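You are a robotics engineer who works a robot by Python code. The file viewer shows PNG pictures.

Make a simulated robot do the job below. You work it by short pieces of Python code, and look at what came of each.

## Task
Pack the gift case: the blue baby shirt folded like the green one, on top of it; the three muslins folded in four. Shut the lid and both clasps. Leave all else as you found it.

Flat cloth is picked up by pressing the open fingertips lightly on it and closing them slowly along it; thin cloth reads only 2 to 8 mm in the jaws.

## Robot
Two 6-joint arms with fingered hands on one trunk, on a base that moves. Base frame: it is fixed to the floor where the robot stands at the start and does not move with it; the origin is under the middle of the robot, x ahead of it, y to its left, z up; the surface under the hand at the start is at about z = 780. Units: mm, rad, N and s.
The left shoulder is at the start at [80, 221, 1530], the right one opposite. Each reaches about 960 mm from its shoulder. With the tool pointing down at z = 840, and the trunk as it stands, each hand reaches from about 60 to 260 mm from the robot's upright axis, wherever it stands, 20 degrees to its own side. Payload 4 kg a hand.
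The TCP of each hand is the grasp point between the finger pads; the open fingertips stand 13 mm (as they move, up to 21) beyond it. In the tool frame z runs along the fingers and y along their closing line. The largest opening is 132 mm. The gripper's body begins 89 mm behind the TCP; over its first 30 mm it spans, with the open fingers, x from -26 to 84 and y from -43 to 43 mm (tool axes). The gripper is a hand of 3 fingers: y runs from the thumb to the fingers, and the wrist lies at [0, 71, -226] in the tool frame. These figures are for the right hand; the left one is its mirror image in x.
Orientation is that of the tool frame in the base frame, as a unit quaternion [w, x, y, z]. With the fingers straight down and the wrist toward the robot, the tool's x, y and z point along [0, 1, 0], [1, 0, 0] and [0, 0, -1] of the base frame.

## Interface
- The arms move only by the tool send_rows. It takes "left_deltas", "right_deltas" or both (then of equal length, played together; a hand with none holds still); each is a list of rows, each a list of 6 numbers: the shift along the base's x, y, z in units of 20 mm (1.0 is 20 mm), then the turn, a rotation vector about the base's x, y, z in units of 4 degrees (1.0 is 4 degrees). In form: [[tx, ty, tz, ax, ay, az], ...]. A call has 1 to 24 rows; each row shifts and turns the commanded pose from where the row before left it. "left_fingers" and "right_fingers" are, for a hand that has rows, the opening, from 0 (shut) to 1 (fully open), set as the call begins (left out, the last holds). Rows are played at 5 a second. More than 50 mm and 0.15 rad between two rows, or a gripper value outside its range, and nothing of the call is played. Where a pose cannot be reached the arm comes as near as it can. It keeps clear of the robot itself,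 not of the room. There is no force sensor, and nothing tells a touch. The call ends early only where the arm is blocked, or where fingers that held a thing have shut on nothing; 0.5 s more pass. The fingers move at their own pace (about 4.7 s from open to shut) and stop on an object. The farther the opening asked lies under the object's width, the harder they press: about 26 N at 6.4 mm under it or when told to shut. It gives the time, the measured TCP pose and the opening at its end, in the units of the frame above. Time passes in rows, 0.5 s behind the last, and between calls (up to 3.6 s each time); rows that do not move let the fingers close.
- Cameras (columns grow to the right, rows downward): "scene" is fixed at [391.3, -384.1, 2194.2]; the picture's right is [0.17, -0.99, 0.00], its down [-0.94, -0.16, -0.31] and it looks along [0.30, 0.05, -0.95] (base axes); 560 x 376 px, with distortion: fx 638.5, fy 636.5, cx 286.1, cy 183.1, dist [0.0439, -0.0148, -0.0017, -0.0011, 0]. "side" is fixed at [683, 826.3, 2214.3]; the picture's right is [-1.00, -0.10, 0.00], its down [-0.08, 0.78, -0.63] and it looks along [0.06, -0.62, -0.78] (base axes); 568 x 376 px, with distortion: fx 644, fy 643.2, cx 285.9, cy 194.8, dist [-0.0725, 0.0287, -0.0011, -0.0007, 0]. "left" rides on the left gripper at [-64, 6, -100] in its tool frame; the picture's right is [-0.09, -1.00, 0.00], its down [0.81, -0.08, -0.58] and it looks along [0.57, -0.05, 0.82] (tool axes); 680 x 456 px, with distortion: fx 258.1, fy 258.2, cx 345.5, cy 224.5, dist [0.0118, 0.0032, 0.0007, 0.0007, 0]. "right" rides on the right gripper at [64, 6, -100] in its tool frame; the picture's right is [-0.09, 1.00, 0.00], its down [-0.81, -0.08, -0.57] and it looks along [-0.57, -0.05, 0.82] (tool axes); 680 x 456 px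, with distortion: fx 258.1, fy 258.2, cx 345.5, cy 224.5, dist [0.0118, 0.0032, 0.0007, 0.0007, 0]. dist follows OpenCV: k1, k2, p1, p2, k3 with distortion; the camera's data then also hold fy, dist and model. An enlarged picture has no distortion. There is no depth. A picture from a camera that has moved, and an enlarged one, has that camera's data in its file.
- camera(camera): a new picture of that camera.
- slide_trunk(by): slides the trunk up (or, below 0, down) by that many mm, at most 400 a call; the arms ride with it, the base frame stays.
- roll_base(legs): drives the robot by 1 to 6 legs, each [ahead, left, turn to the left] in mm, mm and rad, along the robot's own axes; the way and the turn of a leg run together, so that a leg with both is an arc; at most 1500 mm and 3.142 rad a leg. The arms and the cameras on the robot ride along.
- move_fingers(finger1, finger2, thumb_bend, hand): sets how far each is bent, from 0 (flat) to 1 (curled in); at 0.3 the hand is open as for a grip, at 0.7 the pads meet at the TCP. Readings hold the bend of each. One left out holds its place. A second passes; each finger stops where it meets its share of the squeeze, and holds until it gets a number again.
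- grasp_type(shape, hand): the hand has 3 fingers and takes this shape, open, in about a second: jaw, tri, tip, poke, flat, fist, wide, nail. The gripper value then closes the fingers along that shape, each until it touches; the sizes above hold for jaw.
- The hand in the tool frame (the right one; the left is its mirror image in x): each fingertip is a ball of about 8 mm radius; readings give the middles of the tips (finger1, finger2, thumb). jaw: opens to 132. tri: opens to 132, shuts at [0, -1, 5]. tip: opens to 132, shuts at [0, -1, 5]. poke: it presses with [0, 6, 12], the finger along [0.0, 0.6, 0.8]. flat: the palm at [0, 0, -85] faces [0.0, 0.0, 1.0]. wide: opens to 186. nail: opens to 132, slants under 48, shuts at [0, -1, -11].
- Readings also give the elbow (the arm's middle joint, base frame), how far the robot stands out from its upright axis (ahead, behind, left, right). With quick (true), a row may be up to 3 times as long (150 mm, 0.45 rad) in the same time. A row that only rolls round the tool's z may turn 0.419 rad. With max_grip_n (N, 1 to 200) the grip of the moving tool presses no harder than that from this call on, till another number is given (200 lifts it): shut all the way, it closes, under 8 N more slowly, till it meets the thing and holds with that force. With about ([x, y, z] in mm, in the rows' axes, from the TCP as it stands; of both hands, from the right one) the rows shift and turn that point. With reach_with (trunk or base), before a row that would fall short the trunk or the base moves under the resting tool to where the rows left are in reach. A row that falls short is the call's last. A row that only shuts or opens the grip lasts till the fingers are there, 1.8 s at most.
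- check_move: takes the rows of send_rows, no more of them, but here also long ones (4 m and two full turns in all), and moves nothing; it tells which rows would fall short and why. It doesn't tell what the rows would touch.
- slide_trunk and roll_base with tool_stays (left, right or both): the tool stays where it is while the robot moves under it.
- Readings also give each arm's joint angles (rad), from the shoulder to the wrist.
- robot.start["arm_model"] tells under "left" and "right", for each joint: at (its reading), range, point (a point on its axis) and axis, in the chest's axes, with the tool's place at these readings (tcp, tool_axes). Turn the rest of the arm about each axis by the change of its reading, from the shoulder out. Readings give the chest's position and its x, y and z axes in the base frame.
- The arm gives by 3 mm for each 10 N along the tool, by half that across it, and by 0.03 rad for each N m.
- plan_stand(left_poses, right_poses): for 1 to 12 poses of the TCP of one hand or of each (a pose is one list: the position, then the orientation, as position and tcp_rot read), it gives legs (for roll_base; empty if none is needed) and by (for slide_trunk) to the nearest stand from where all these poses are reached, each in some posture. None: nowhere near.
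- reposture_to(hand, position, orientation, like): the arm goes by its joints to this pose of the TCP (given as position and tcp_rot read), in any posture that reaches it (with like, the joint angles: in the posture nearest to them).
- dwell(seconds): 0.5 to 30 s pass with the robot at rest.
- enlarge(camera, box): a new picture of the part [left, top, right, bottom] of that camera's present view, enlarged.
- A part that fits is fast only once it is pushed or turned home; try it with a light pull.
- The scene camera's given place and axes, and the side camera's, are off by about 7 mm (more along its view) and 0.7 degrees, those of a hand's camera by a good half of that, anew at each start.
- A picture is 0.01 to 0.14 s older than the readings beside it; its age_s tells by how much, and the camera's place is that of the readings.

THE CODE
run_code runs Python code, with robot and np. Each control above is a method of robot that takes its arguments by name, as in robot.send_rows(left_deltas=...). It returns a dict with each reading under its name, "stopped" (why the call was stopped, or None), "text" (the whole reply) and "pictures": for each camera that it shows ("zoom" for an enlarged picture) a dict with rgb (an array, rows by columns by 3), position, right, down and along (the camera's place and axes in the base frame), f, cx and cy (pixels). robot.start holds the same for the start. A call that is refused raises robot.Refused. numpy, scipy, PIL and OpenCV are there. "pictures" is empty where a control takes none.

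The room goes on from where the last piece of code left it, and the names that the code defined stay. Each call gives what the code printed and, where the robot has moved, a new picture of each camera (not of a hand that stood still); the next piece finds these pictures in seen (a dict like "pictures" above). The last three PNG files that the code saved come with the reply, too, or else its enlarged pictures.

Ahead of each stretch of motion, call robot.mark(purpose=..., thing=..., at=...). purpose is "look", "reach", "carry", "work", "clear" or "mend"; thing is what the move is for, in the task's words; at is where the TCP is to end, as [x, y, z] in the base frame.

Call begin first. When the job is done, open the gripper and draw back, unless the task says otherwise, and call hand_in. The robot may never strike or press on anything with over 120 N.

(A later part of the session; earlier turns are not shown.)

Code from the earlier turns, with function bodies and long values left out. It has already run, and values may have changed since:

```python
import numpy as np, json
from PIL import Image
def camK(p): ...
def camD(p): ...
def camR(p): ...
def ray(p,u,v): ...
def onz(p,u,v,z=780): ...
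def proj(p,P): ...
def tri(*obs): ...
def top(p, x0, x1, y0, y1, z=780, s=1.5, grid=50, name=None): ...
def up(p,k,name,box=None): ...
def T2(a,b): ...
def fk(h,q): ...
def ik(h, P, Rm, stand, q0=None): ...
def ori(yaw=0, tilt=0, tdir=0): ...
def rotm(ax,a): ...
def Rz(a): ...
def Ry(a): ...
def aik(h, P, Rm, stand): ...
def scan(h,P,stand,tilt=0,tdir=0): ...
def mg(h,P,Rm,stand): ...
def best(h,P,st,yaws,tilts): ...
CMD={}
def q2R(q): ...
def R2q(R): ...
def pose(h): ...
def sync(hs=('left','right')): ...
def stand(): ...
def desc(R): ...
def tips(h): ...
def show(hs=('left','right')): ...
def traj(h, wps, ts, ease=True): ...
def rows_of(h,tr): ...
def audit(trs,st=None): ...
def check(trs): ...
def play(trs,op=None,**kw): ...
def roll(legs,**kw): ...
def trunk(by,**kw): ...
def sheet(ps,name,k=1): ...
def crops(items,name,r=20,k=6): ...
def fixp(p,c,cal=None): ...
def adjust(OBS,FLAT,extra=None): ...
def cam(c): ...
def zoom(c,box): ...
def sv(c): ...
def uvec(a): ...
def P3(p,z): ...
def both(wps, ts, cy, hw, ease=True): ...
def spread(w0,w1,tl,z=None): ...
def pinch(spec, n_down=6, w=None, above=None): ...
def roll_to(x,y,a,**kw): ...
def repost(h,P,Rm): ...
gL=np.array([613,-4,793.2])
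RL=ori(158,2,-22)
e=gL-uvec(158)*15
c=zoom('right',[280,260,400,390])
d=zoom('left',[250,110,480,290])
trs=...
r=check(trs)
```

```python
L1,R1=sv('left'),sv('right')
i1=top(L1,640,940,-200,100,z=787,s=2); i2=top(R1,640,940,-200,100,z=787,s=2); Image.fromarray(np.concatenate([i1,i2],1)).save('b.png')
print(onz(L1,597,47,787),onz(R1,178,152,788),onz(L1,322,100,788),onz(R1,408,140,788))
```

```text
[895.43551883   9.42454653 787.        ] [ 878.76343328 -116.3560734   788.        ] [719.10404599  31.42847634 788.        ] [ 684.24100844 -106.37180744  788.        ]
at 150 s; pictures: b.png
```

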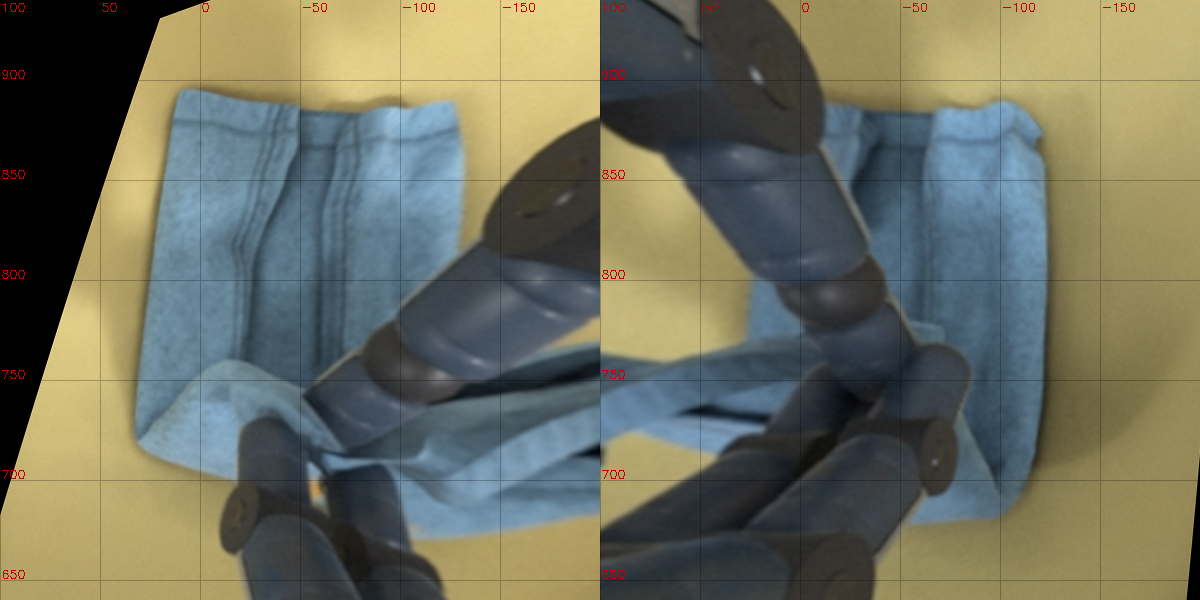

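```python
trs={'left':traj('left',[((810,-1,862),ori(158,-7)),((860,-2,814),ori(158,-10))],[5,11]),
     'right':traj('right',[((820,-113,870),ori(180,-7)),((868,-114,814),ori(178,-10))],[5,11])}
audit(trs); play(trs); show()
B1=[cam('left'),cam('right')]; sheet(B1,'c.png')
pl,pr=CMD['left'][0],CMD['right'][0]
trs={'left':traj('left',[(pl+[9,-2,0],ori(158,-7)),(pl+[46,-2,-2],ori(158,-2)),(pl+[58,2,45],ori(158,0))],[4,10,14],ease=False),
     'right':traj('right',[(pr+[9,0,0],ori(178,-7)),(pr+[44,-3,-2],ori(176,-2)),(pr+[50,-8,45],ori(176,0))],[4,10,14],ease=False)}
audit(trs); play(trs,op={'left':44,'right':44}); show()
a=zoom('scene',[115,115,255,240]); b=zoom('side',[215,220,335,320]); sheet([a,b],'a.png',1.3)
i1=top(cam('left'),660,960,-200,100,z=798,s=2); i2=top(cam('right'),660,960,-200,100,z=798,s=2); Image.fromarray(np.concatenate([i1,i2],1)).save('b.png')
```

```text
left rows 11 max step 20.0 mm 0.015 rad min margin 0.15 at row 0 min slack 75 [-0.1   0.28  0.    1.87  0.24 -1.55  2.85]
right rows 11 max step 20.7 mm 0.015 rad min margin 0.37 at row 4 min slack 40 [-0.45  0.59  0.    1.33 -0.29 -1.41 -2.63]
t 152.4 stopped None stand [ 1.8400e+02 -1.9590e+02  8.9000e-02  1.3117e+03]
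left [ 8.601e+02 -8.000e-01  8.143e+02] err [0.1 1.2 0.3] (157.7, 9.7, 179) open 0.0 bend [0.71, 0.71, 0.68] tips [[-11.7, 3.9, 5.1], [11.8, 3.4, 4.5], [-0.2, -11.3, 2.6]] tipz [809.2 811.1 810. ] q [-0.106, 0.602, 0.0, 1.155, 0.251, -1.269, 2.772]
right [ 867.9 -113.9  813.5] err [-0.1  0.1 -0.5] (178.3, 9.7, -178) open 0.0 bend [0.74, 0.72, 0.74] tips [[11.5, -1.4, 4.1], [-11.6, 2.6, 4.7], [-0.3, -3.6, 1.5]] tipz [809.3 809.2 811.4] q [-0.401, 0.735, 0.0, 0.922, -0.283, -1.203, -2.58]
left rows 14 max step 16.9 mm 0.015 rad min margin 0.23 at row 0 min slack 59 [-0.1   0.6   0.    1.14  0.25 -1.25  2.77]
right rows 14 max step 16.7 mm 0.016 rad min margin 0.44 at row 0 min slack 27 [-0.4   0.74  0.    0.89 -0.29 -1.18 -2.57]
t 156.3 stopped None stand [ 1.8400e+02 -1.9590e+02  8.9000e-02  1.3116e+03]
left [917.9   1.1 858.9] err [-0.1  1.1 -0.1] (157.7, 0.3, -173) open 44.8 bend [0.56, 0.56, 0.56] tips [[-11.8, 29.9, 5.6], [11.3, 29.8, 5.6], [-0.4, -32.5, 4.1]] tipz [853.4 853.4 854.7] q [-0.101, 0.679, 0.0, 1.131, 0.264, -1.161, 2.737]
right [ 918.2 -121.7  858.1] err [ 0.2  0.3 -0.9] (176.0, 0.3, 16) open 44.2 bend [0.57, 0.57, 0.57] tips [[12.2, 29.8, 4.4], [-12.1, 30.0, 4.8], [-0.2, -30.3, 4.6]] tipz [853.6 853.2 853.6] q [-0.386, 0.757, 0.0, 0.983, -0.38, -1.138, -2.539]
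at 157 s; pictures: scene, right, left, side, c.png, a.png, b.png
```

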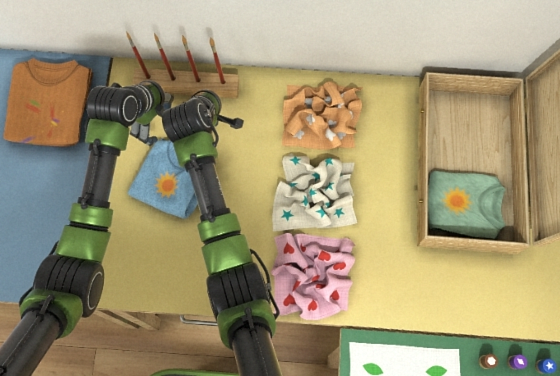

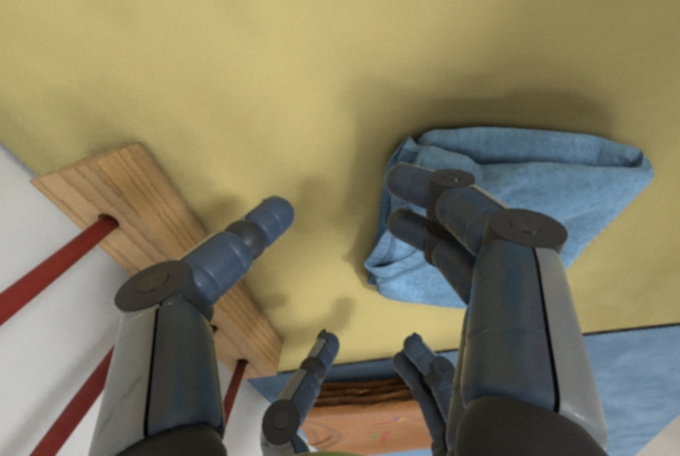

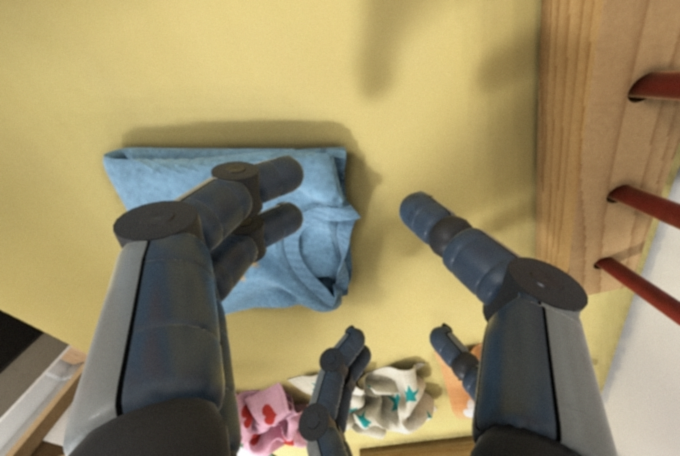

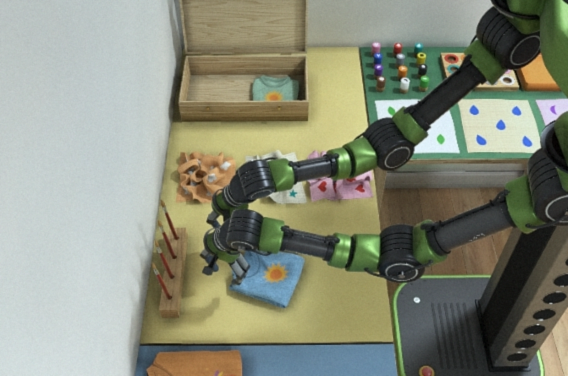

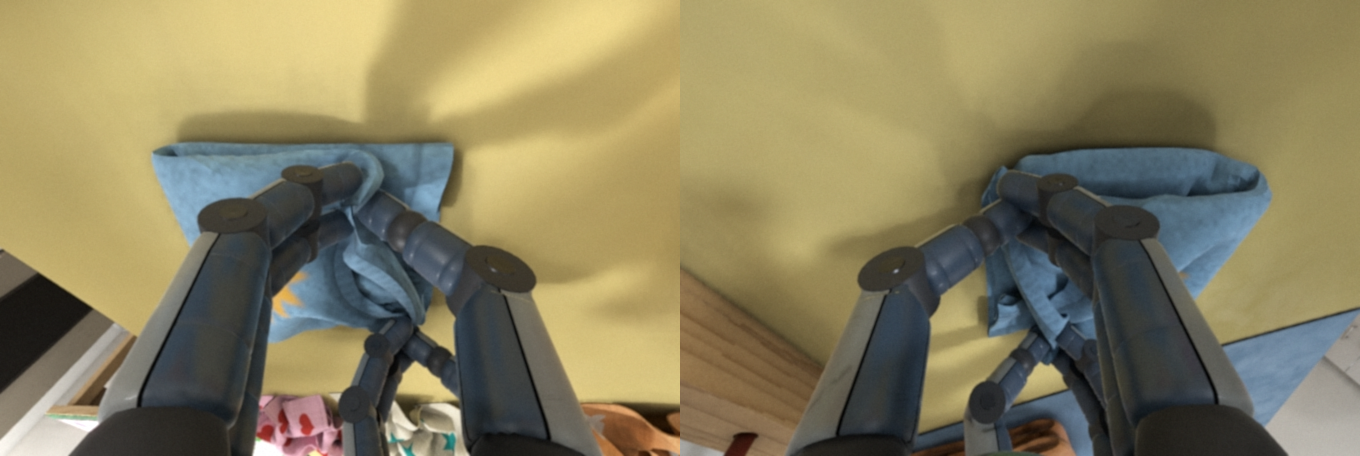

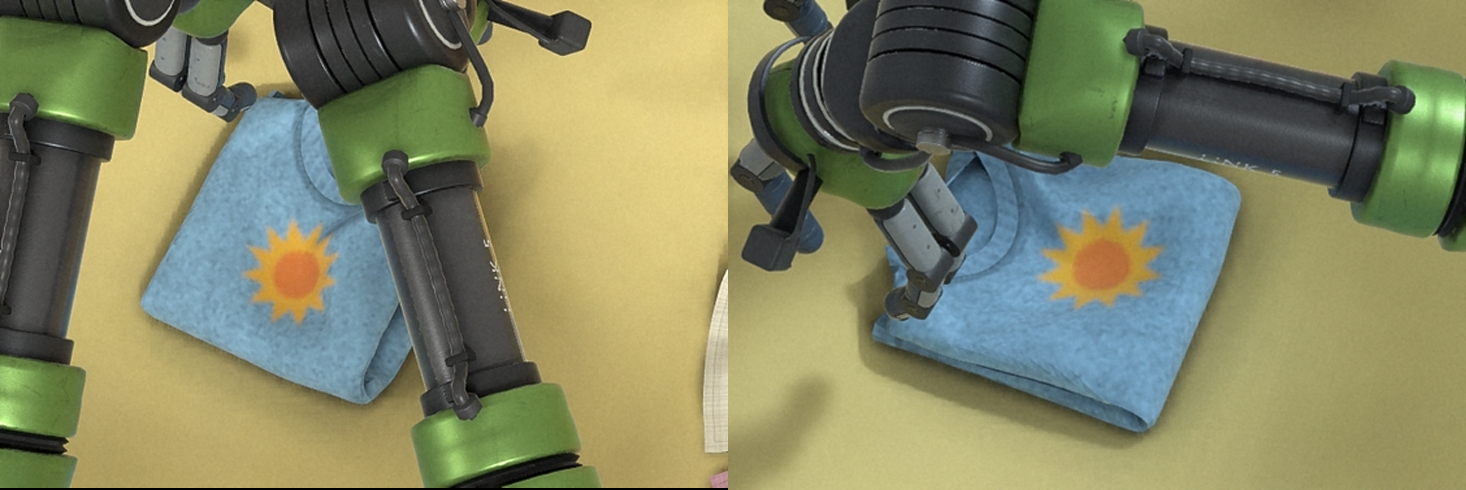

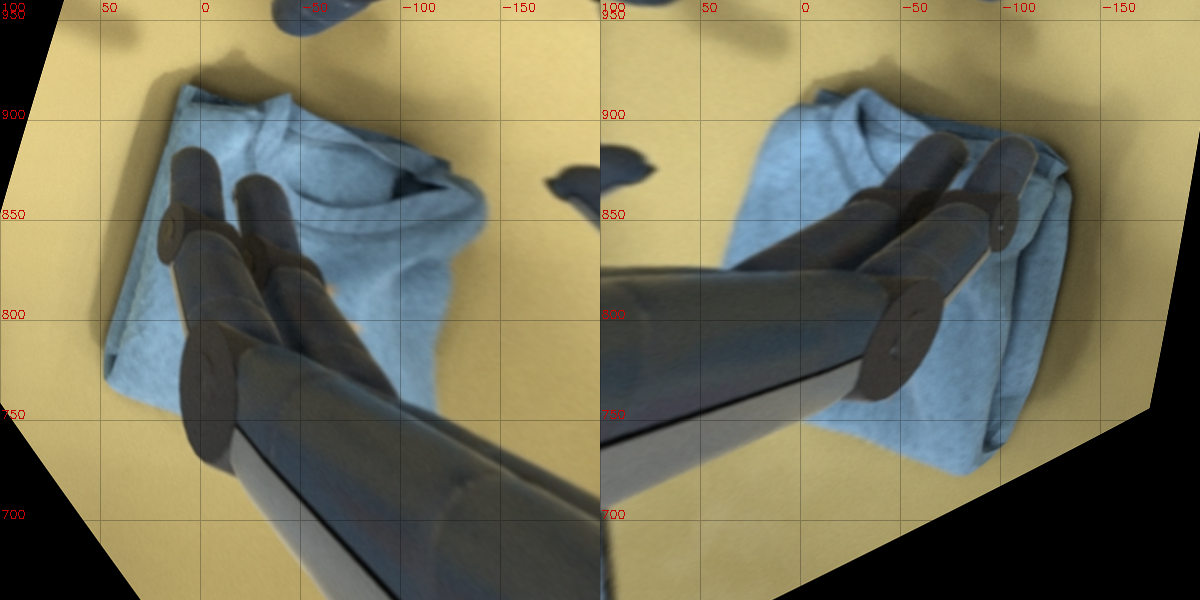

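```python
c=zoom('right',[350,115,530,315]); d=zoom('left',[230,135,400,325]); sheet([c,d],'a.png',1.1)
e=zoom('scene',[125,130,215,225]); f=zoom('side',[220,240,315,315]); sheet([e,f],'b.png',1.2)
```

```text
at 157 s; pictures: a.png, b.png
```

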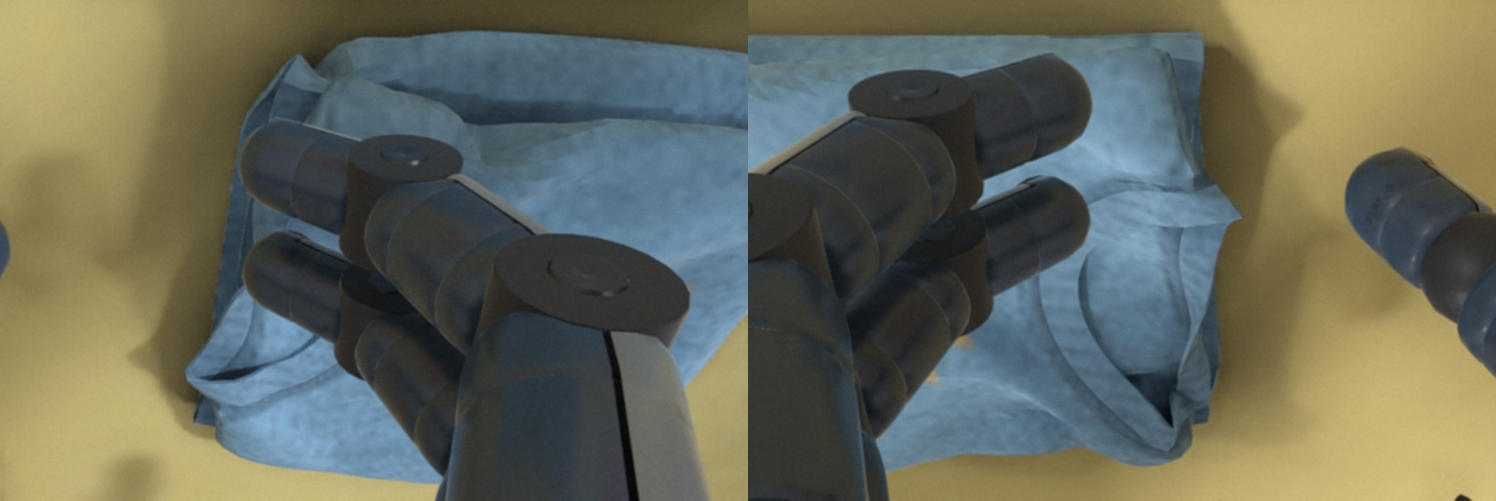

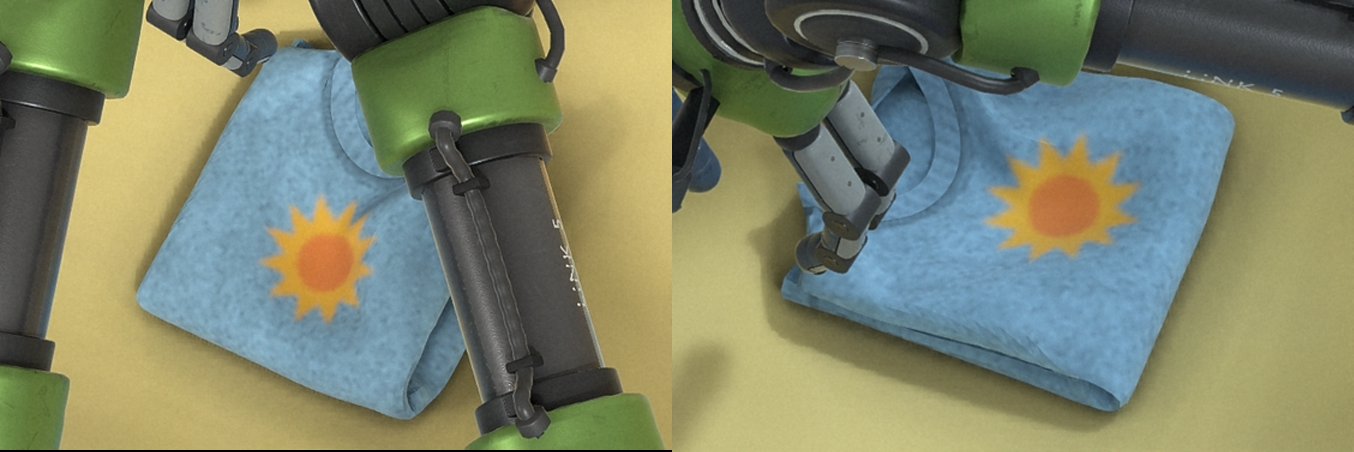

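```python
print('L hem corner',tri((d,455/1.1,33/1.1),(f,111/1.2,287/1.2)), tri((d,455/1.1,33/1.1),(c,195/1.1,421/1.1)))
print('L collar tip',tri((d,493/1.1,217/1.1),(c,187/1.1,372/1.1)))
print('R hem corner',tri((c,300/1.1,55/1.1),(d,461/1.1,418/1.1)), onz(c,300/1.1,55/1.1,786))
print('R shoulder',onz(c,322/1.1,85/1.1,800),onz(d,425/1.1,460/1.1,805))
print('fold L',tri((e,137/1.2,303/1.2),(f,452/1.2,402/1.2)),'fold R',tri((e,408/1.2,412/1.2),(f,560/1.2,110/1.2)))
print('sun',tri((e,324/1.2,262/1.2),(f,391/1.2,205/1.2)))
g=zoom('scene',[415,155,535,250]); top(g,750,1000,-880,-590,z=800,s=3,grid=20,name='a.png')
```

```text
L hem corner (array([915.7,   1.5, 780.6]), [1.5, 1.5]) (array([916.4,   4.2, 785.2]), [0.8, 0.8])
L collar tip (array([914.5, -40.4, 804.8]), [0.0, 0.0])
R hem corner (array([ 876.4, -131.6,  791.7]), [1.9, 1.9]) [ 873.36931502 -129.43179194  786.        ]
R shoulder [ 870.89117822 -125.89088511  800.        ] [ 864.15875961 -133.98307389  805.        ]
fold L (array([764.9,  46.4, 789.6]), [0.9, 0.9]) fold R (array([731.4, -96.9, 796.7]), [1.2, 1.2])
sun (array([798.8, -40.8, 798.2]), [0.3, 0.3])
at 157 s; pictures: a.png
```

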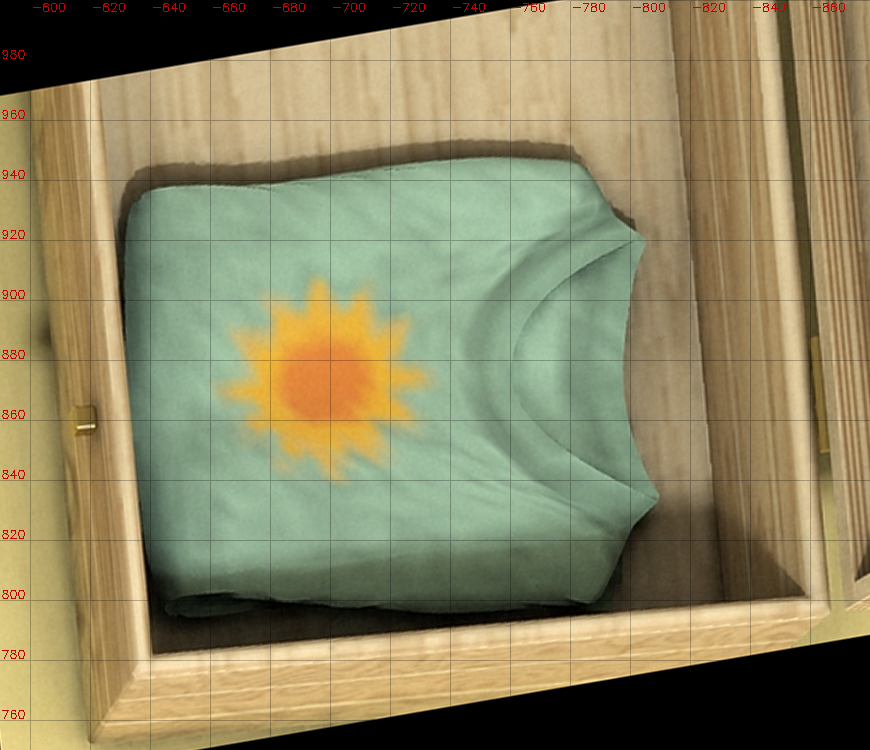

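```python
gL=np.array([900,-10,795.]); gR=np.array([868,-112,795.]); RL=ori(159,-9,-21); RR=ori(168,-9,-12)
trs={'left':traj('left',[(gL+[0,0,24],RL),(gL,RL)],[5,9]),'right':traj('right',[(gR+[0,0,24],RR),(gR,RR)],[5,9])}
audit(trs); r=check(trs)
if 'every row is in reach' in r['text']:
    robot.mark(purpose='reach',thing='blue baby shirt',at=list(gR))
    play(trs,op={'left':40,'right':40}); show()
    c=zoom('left',[250,110,480,290]); d=zoom('right',[220,110,450,290]); sheet([c,d],'b.png')
```

```text
left rows 9 max step 11.8 mm 0.036 rad min margin 0.21 at row 4 min slack 36 [-0.14  0.73  0.    0.93  0.18 -1.14  2.79]
right rows 9 max step 19.1 mm 0.047 rad min margin 0.49 at row 0 min slack 32 [-0.39  0.76  0.    0.95 -0.38 -1.14 -2.52]
every row is in reach
left fingertips at the last pose, as now bent (base frame): [[876.0, 13.0, 794.0], [868.0, -9.0, 795.0], [929.0, -20.0, 787.0]]
right fingertips at the last pose, as now bent (base frame): [[836.0, -117.0, 794.0], [841.0, -94.0, 794.0], [898.0, -118.0, 786.0]]
t 158.9 stopped None stand [ 1.8400e+02 -1.9590e+02  8.9000e-02  1.3119e+03]
left [901.6  -9.5 798.5] err [1.6 0.5 3.5] (158.8, 8.6, 158) open 40.3 bend [0.58, 0.58, 0.58] tips [[-11.8, 28.0, 5.2], [11.7, 27.5, 5.5], [-0.4, -27.8, 3.3]] tipz [797.5 797.2 791.1] q [-0.14, 0.737, 0.0, 0.869, 0.188, -1.087, 2.773]
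right [ 869.3 -111.4  798.6] err [1.3 0.6 3.6] (168.0, 8.5, 169) open 39.4 bend [0.58, 0.58, 0.58] tips [[11.7, 28.1, 4.9], [-12.0, 28.1, 4.6], [-0.4, -28.1, 4.6]] tipz [797.9 798.2 789.9] q [-0.414, 0.747, 0.0, 0.848, -0.382, -1.189, -2.356]
at 159 s; pictures: scene, right, left, side, b.png
```

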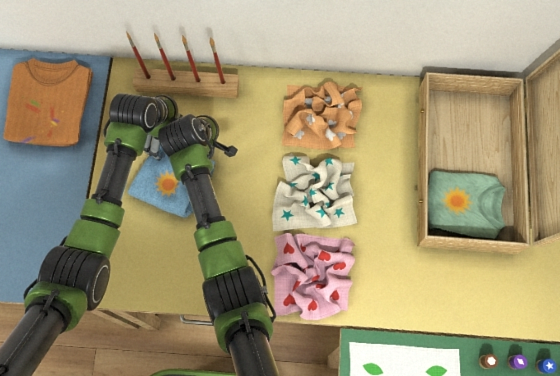

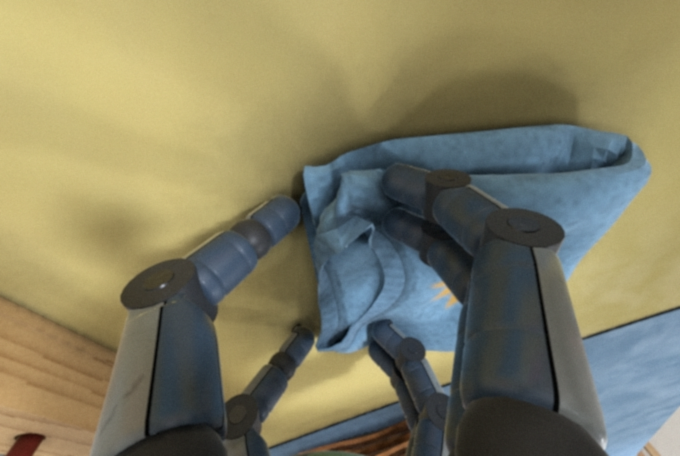

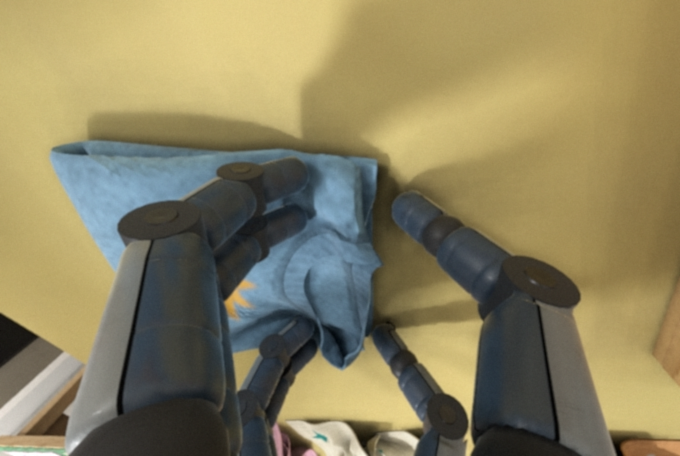

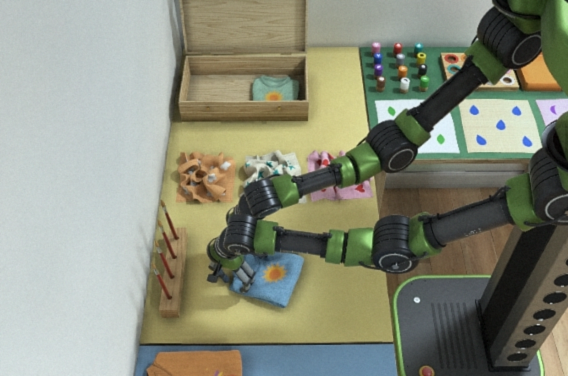

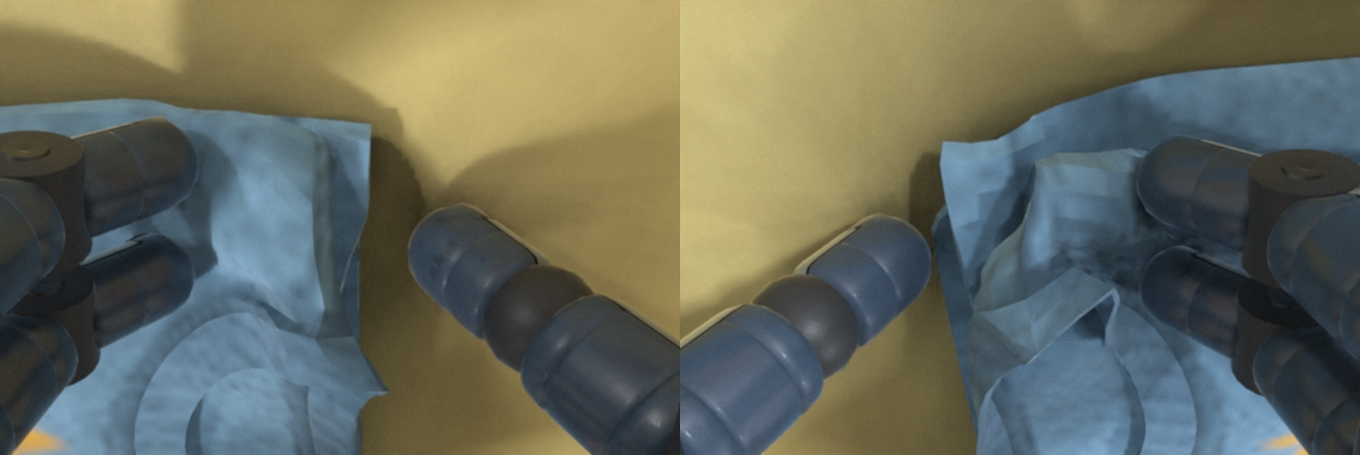

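```python
eL=gL+uvec(159)*13+[0,0,0.5]; eR=gR+uvec(168)*13+[0,0,0.5]
trs={'left':traj('left',[(eL,RL),(eL,RL)],[6,10],ease=False),'right':traj('right',[(eR,RR),(eR,RR)],[6,10],ease=False)}
play(trs,op={'left':0,'right':0}); show()
robot.mark(purpose='carry',thing='blue baby shirt',at=[820,-790,840])
ax=uvec(-14.8)
trs={'left':traj('left',[(eL-ax*25+[0,3,62],ori(159,0))],[6]),'right':traj('right',[(eR-ax*25+[0,-3,62],ori(166,0))],[6])}
audit(trs); play(trs); show()
c=zoom('left',[250,110,480,400]); d=zoom('right',[220,110,450,400]); sheet([c,d],'b.png')
f=zoom('side',[220,220,335,315]); up(f,2,'a.png')
```

```text
t 161.6 stopped None stand [ 1.8400e+02 -1.9590e+02  9.1000e-02  1.3117e+03]
left [888.6  -4.3 799.4] err [0.7 1.  3.9] (158.8, 9.0, 159) open 0.0 bend [0.69, 0.68, 0.7] tips [[-12.0, 10.2, 6.6], [11.7, 10.8, 4.0], [0.4, -4.6, 4.4]] tipz [794.4 797.2 794.3] q [-0.133, 0.689, 0.0, 0.956, 0.187, -1.134, 2.777]
right [ 856.  -108.6  798.3] err [0.7 0.7 2.8] (168.1, 8.6, 169) open 1.9 bend [0.7, 0.69, 0.71] tips [[11.5, 6.6, 6.2], [-12.2, 11.5, 3.4], [0.5, -7.0, 3.0]] tipz [793.2 796.6 794.3] q [-0.426, 0.707, 0.0, 0.922, -0.377, -1.225, -2.358]
left rows 6 max step 13.4 mm 0.031 rad min margin 0.22 at row 5 min slack 55 [-0.1   0.51  0.    1.39  0.24 -1.25  2.78]
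right rows 6 max step 13.3 mm 0.032 rad min margin 0.63 at row 5 min slack 48 [-0.5   0.57  0.    1.29 -0.51 -1.38 -2.34]
t 163.3 stopped None stand [ 1.8400e+02 -1.9590e+02  8.9000e-02  1.3117e+03]
left [863.9   5.1 857.5] err [0.2 1.1 0. ] (158.8, 0.2, -146) open 0.0 bend [0.69, 0.69, 0.7] tips [[-11.4, 9.5, 5.7], [11.8, 10.0, 4.6], [-0.9, -3.6, 2.8]] tipz [851.8 853.  854.7] q [-0.098, 0.515, 0.0, 1.405, 0.244, -1.264, 2.78]
right [ 831.7 -105.5  857.4] err [ 0.6  0.4 -0.1] (166.1, 0.1, -52) open 1.0 bend [0.7, 0.7, 0.71] tips [[11.5, 6.6, 6.2], [-12.6, 9.3, 2.9], [-0.3, -6.0, 3.6]] tipz [851.2 854.5 853.8] q [-0.497, 0.571, 0.0, 1.309, -0.508, -1.388, -2.342]
at 164 s; pictures: scene, right, left, side, b.png, a.png
```

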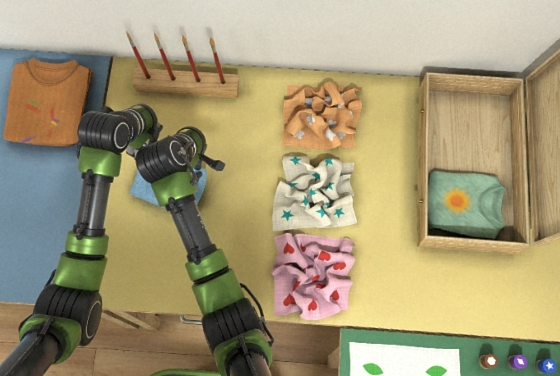

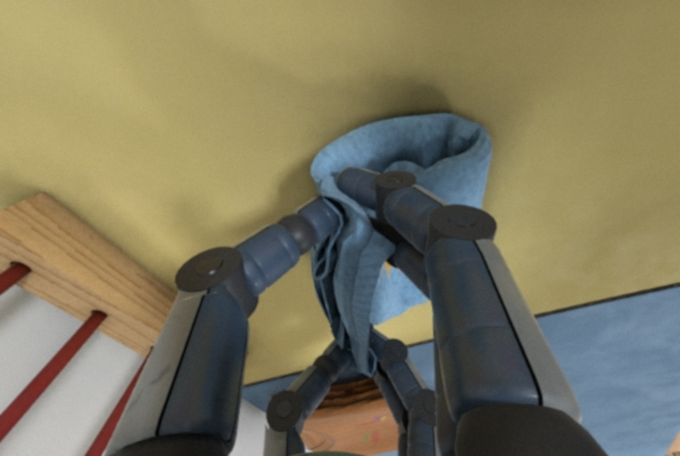

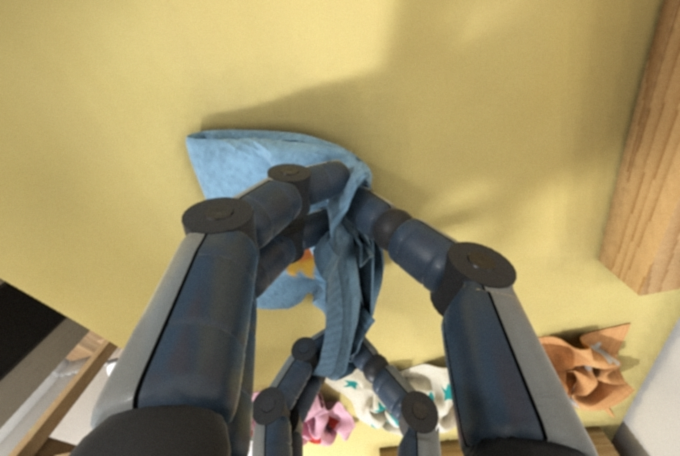

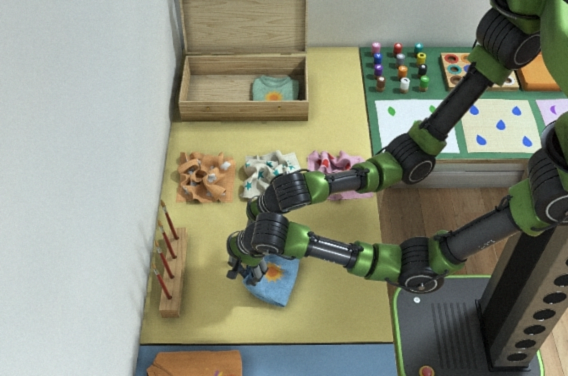

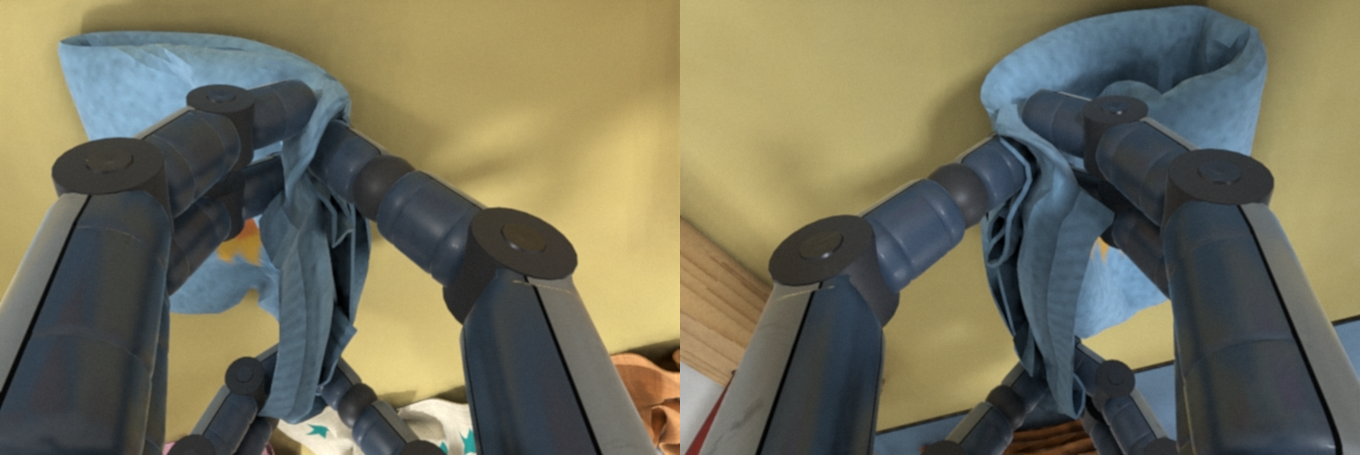

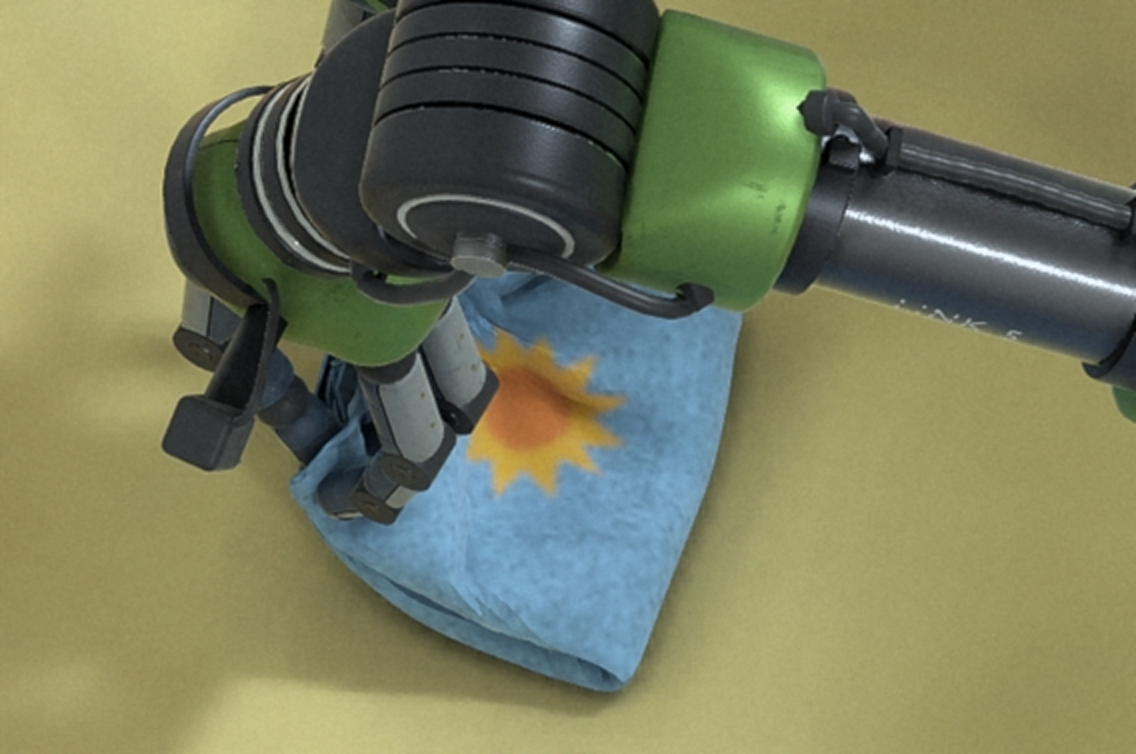

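```python
def mintilt(h,P,st,yaws,tds,need=14):
    for tl in range(0,50,3):
        b=None
        for yw in yaws:
            for td in tds:
                r=aik(h,P,ori(yw,tl,td),st)[0]
                if r[2]>=need and r[1]>0.15 and (b is None or r[2]>b[3]): b=(tl,yw,td,round(r[2]),round(r[1],2))
        if b: return b
for st in [(150,-340,-0.62,1180),(150,-340,-0.62,1120),(160,-355,-0.62,1150),(160,-355,-0.7,1150),(165,-370,-0.65,1150),(165,-370,-0.65,1100)]:
    print(st,'leg gap',round(np.hypot(505-st[0],-490-st[1])-340),mintilt('left',(931,-770,828),st,[100,110],[-50,-35]),mintilt('right',(816,-776,828),st,[100,110],[-35,-20]))
s=stand(); D=sv('side'); print(s)
for uv in [(483,325),(505,352),(540,322)]: print(uv,(Rz(-s[2])@(onz(D,*uv,250)-[s[0],s[1],0])).round())
a=zoom('side',[380,230,568,376])
```

```text
(150, -340, -0.62, 1180) leg gap 45 (18, 110, -35, 20, np.float64(0.56)) (9, 110, -20, 24, np.float64(0.69))
(150, -340, -0.62, 1120) leg gap 45 (15, 110, -35, 21, np.float64(0.48)) (6, 110, -20, 22, np.float64(0.65))
(160, -355, -0.62, 1150) leg gap 30 (9, 110, -35, 14, np.float64(0.48)) (3, 110, -20, 20, np.float64(0.64))
(160, -355, -0.7, 1150) leg gap 30 (6, 110, -35, 22, np.float64(0.45)) (9, 110, -20, 23, np.float64(0.68))
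(165, -370, -0.65, 1150) leg gap 21 (6, 110, -50, 24, np.float64(0.45)) (3, 110, -20, 20, np.float64(0.63))
(165, -370, -0.65, 1100) leg gap 21 (3, 110, -35, 18, np.float64(0.41)) (0, 110, -20, 14, np.float64(0.55))
(184.0, -195.9, 0.089, 1311.7)
(483, 325) [-65. -36. 250.]
(505, 352) [-120.   63.  250.]
(540, 322) [-263.  -46.  250.]
at 164 s; pictures: 228_zoom.png
```

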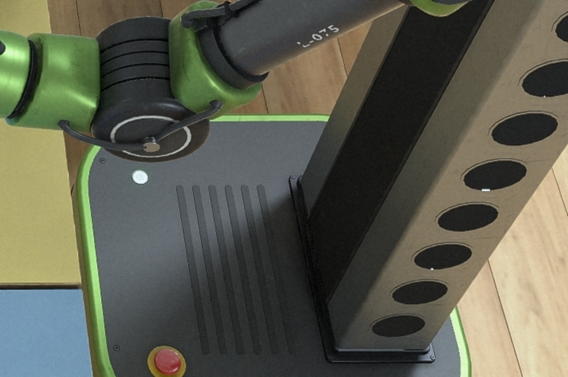

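```python
def gap(st,pt):
    d=Rz(-st[2])@np.array([pt[0]-st[0],pt[1]-st[1],0]); q=np.abs(d[:2])-[170,145]
    return np.linalg.norm(np.maximum(q,0))+min(max(q),0)-120
def colgap(st):
    n=np.array([-0.108,0.994]); return min(((Rz(st[2])@np.array([x,y,0]))[:2]+st[:2]-np.array([532,-476]))@n for x in(-60,-250) for y in(-115,115))
LEGS=[(505,-490),(505,-535),(-205,-600),(500,70)]
for st in [(150,-400,-0.6,1200),(150,-400,-0.6,1260),(150,-400,-0.52,1230),(150,-420,-0.55,1230),(150,-420,-0.55,1310)]:
    print(st,'gaps',[round(gap(st,p)) for p in LEGS],round(colgap(st)),mintilt('left',(931,-770,828),st,[100,110],[-50,-35]),mintilt('right',(816,-776,828),st,[100,110],[-35,-20]))
```

```text
(150, -400, -0.6, 1200) gaps [54, 79, 101, 321] 68 (9, 110, -35, 21, np.float64(0.56)) (6, 110, -20, 23, np.float64(0.68))
(150, -400, -0.6, 1260) gaps [54, 79, 101, 321] 68 (15, 110, -35, 22, np.float64(0.67)) (9, 110, -20, 17, np.float64(0.61))
(150, -400, -0.52, 1230) gaps [63, 85, 89, 317] 59 (18, 110, -35, 22, np.float64(0.67)) (3, 110, -20, 24, np.float64(0.68))
(150, -420, -0.55, 1230) gaps [49, 73, 78, 336] 43 (9, 110, -35, 14, np.float64(0.58)) (3, 110, -20, 19, np.float64(0.63))
(150, -420, -0.55, 1310) gaps [49, 73, 78, 336] 43 (21, 110, -35, 19, np.float64(0.63)) (12, 110, -20, 20, np.float64(0.65))
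at 164 s; pictures: none, as the robot has not moved
```

```python
def pair(c,ang,hw):
    u=uvec(ang); c=np.array(c,float); return c+u*hw,c-u*hw
hw=58
m1=pair((815,-38,950),66,hw); m2=pair((809,-10,1040),42.5,hw)
trs={'left':traj('left',[(m1[0],ori(154,5,0)),(m2[0],ori(144,10,0))],[6,14]),'right':traj('right',[(m1[1],ori(160,5,10)),(m2[1],ori(144,10,15))],[6,14])}
audit(trs); r=check(trs)
s=stand()
def arc(s,leg,n=12):
    out=[];x,y,a=s[:3]
    for i in range(n*10):
        d=Rz(a+leg[2]/n/20)@np.array([leg[0],leg[1],0])/n/10; x+=d[0];y+=d[1];a+=leg[2]/n/10
        if i%10==9: out.append((x,y,a))
    return out
def leg_to(s,x,y,a):
    d=Rz(-s[2])@np.array([x-s[0],y-s[1],0]); da=a-s[2]
    if abs(da)>1e-3: d=np.linalg.solve(np.array([[np.sin(da),-(1-np.cos(da))],[1-np.cos(da),np.sin(da)]])/da,d[:2])
    return [float(d[0]),float(d[1]),float(da)]
lg=leg_to(s,150,-400,-0.6); print(lg)
for p in arc(s,lg): print(np.round(p,2),[round(gap(p,q)) for q in LEGS],round(colgap(np.array(p))))
```

```text
left rows 14 max step 19.3 mm 0.026 rad min margin 0.22 at row 0 min slack 131 [-0.09  0.5   0.    1.44  0.25 -1.27  2.78]
right rows 14 max step 19.9 mm 0.039 rad min margin 0.13 at row 13 min slack 109 [-0.7   0.7   0.    1.61 -0.83 -1.88 -2.12]
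every row is in reach
left fingertips at the last pose, as now bent (base frame): [[853.0, 45.0, 1034.0], [838.0, 26.0, 1034.0], [856.0, 27.0, 1038.0]]
right fingertips at the last pose, as now bent (base frame): [[755.0, -54.0, 1031.0], [767.0, -34.0, 1037.0], [772.0, -52.0, 1037.0]]
[19.06055947147969, -210.20027291515416, -0.689]
[ 1.8664e+02 -2.1329e+02  3.0000e-02] [79, 112, 207, 79] 188
[ 1.8828e+02 -2.3080e+02 -3.0000e-02] [66, 96, 197, 91] 175
[ 1.8891e+02 -2.4837e+02 -8.0000e-02] [59, 84, 187, 108] 162
[ 1.8853e+02 -2.6595e+02 -1.4000e-01] [58, 77, 176, 129] 149
[ 1.8714e+02 -2.8348e+02 -2.0000e-01] [62, 75, 166, 152] 137
[ 1.8475e+02 -3.0091e+02 -2.6000e-01] [68, 79, 156, 176] 125
[ 1.8137e+02 -3.1816e+02 -3.1000e-01] [71, 85, 146, 203] 114
[ 177.   -335.2    -0.37] [72, 88, 137, 230] 104
[ 171.65 -351.95   -0.43] [71, 89, 127, 255] 94
[ 165.36 -368.38   -0.49] [67, 88, 118, 279] 85
[ 158.13 -384.41   -0.54] [62, 85, 109, 301] 76
[ 150.  -400.    -0.6] [54, 79, 101, 321] 68
at 164 s; pictures: scene, side
```

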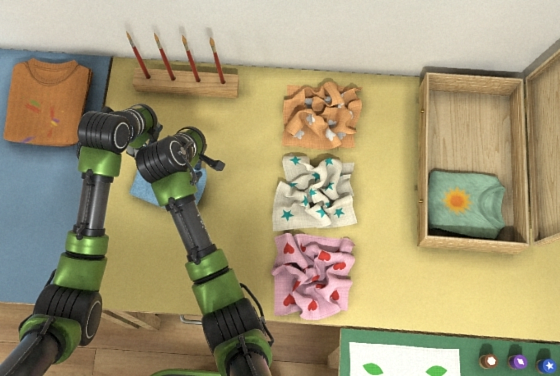

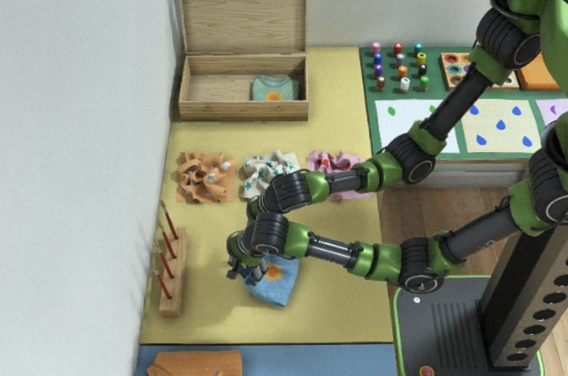

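```python
play(trs); show()
f=zoom('side',[220,180,370,300]); up(f,1.6,'a.png')
```

```text
t 167.9 stopped None stand [ 1.8400e+02 -1.9590e+02  8.9000e-02  1.3116e+03]
left [ 851.9   29.9 1040.3] err [0.1 0.7 0.3] (143.6, 10.2, -2) open 0.0 bend [0.69, 0.69, 0.7] tips [[-11.4, 9.5, 5.7], [11.8, 10.0, 4.6], [-0.9, -3.6, 2.8]] tipz [1034.4 1033.1 1038.2] q [-0.016, 0.623, 0.0, 1.77, 0.449, -1.635, 2.602]
right [ 767.   -48.8 1039.7] err [ 0.8  0.4 -0.3] (144.1, 10.0, 14) open 0.6 bend [0.7, 0.7, 0.71] tips [[11.5, 6.6, 6.2], [-12.6, 9.3, 2.9], [-0.3, -6.0, 3.6]] tipz [1031.3 1037.5 1036.9] q [-0.7, 0.702, 0.0, 1.621, -0.833, -1.888, -2.126]
at 168 s; pictures: scene, right, left, side, a.png
```

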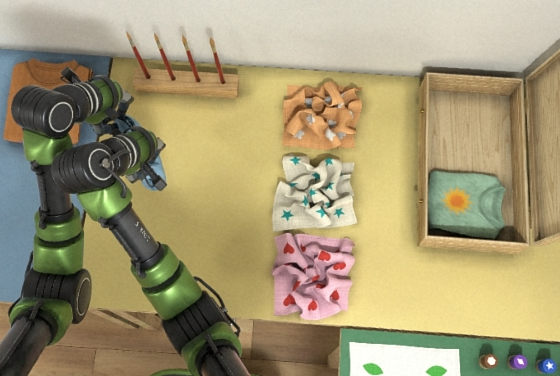

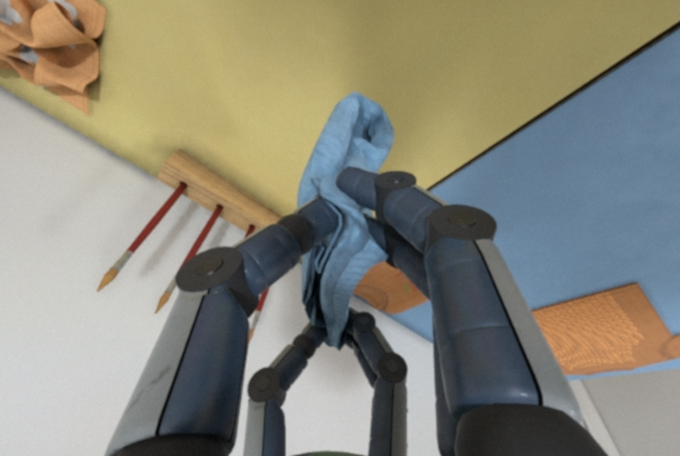

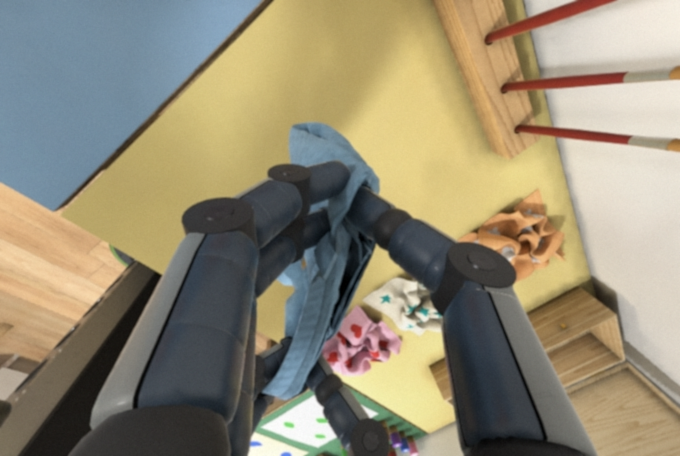

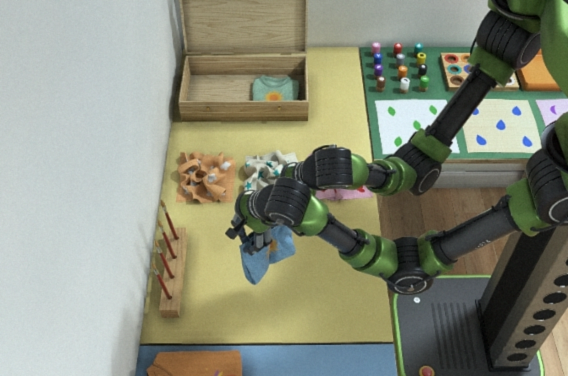

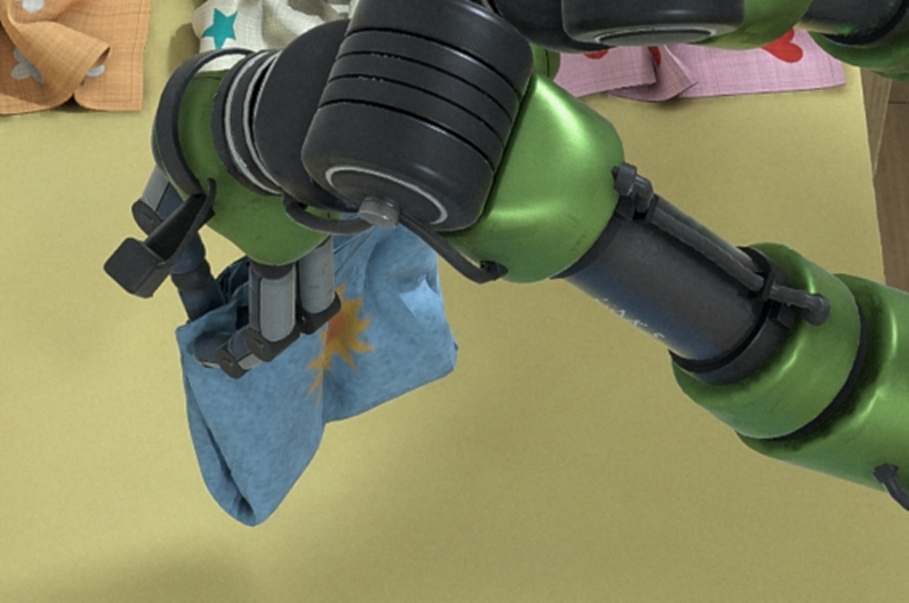

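```python
robot.mark(purpose='carry',thing='blue baby shirt',at=[816,-776,830])
roll([lg]); show()
```

```text
t 170.6 stopped None stand [ 1.5410e+02 -3.9710e+02 -5.9000e-01  1.3116e+03]
left [ 811.8 -646.1 1040.5] err [0. 0. 0.] (104.6, 10.1, -40) open 0.0 bend [0.69, 0.69, 0.7] tips [[-11.4, 9.5, 5.7], [11.8, 10.0, 4.6], [-0.9, -3.6, 2.8]] tipz [1034.7 1033.3 1038.4] q [-0.017, 0.627, 0.0, 1.766, 0.445, -1.637, 2.602]
right [ 696.2 -653.8 1039.6] err [0. 0. 0.] (105.1, 10.2, -25) open 0.6 bend [0.7, 0.7, 0.71] tips [[11.5, 6.6, 6.2], [-12.6, 9.3, 2.9], [-0.1, -4.9, 4.0]] tipz [1031.2 1037.4 1036.2] q [-0.698, 0.702, 0.0, 1.621, -0.833, -1.888, -2.128]
at 171 s; pictures: scene, right, left, side
```

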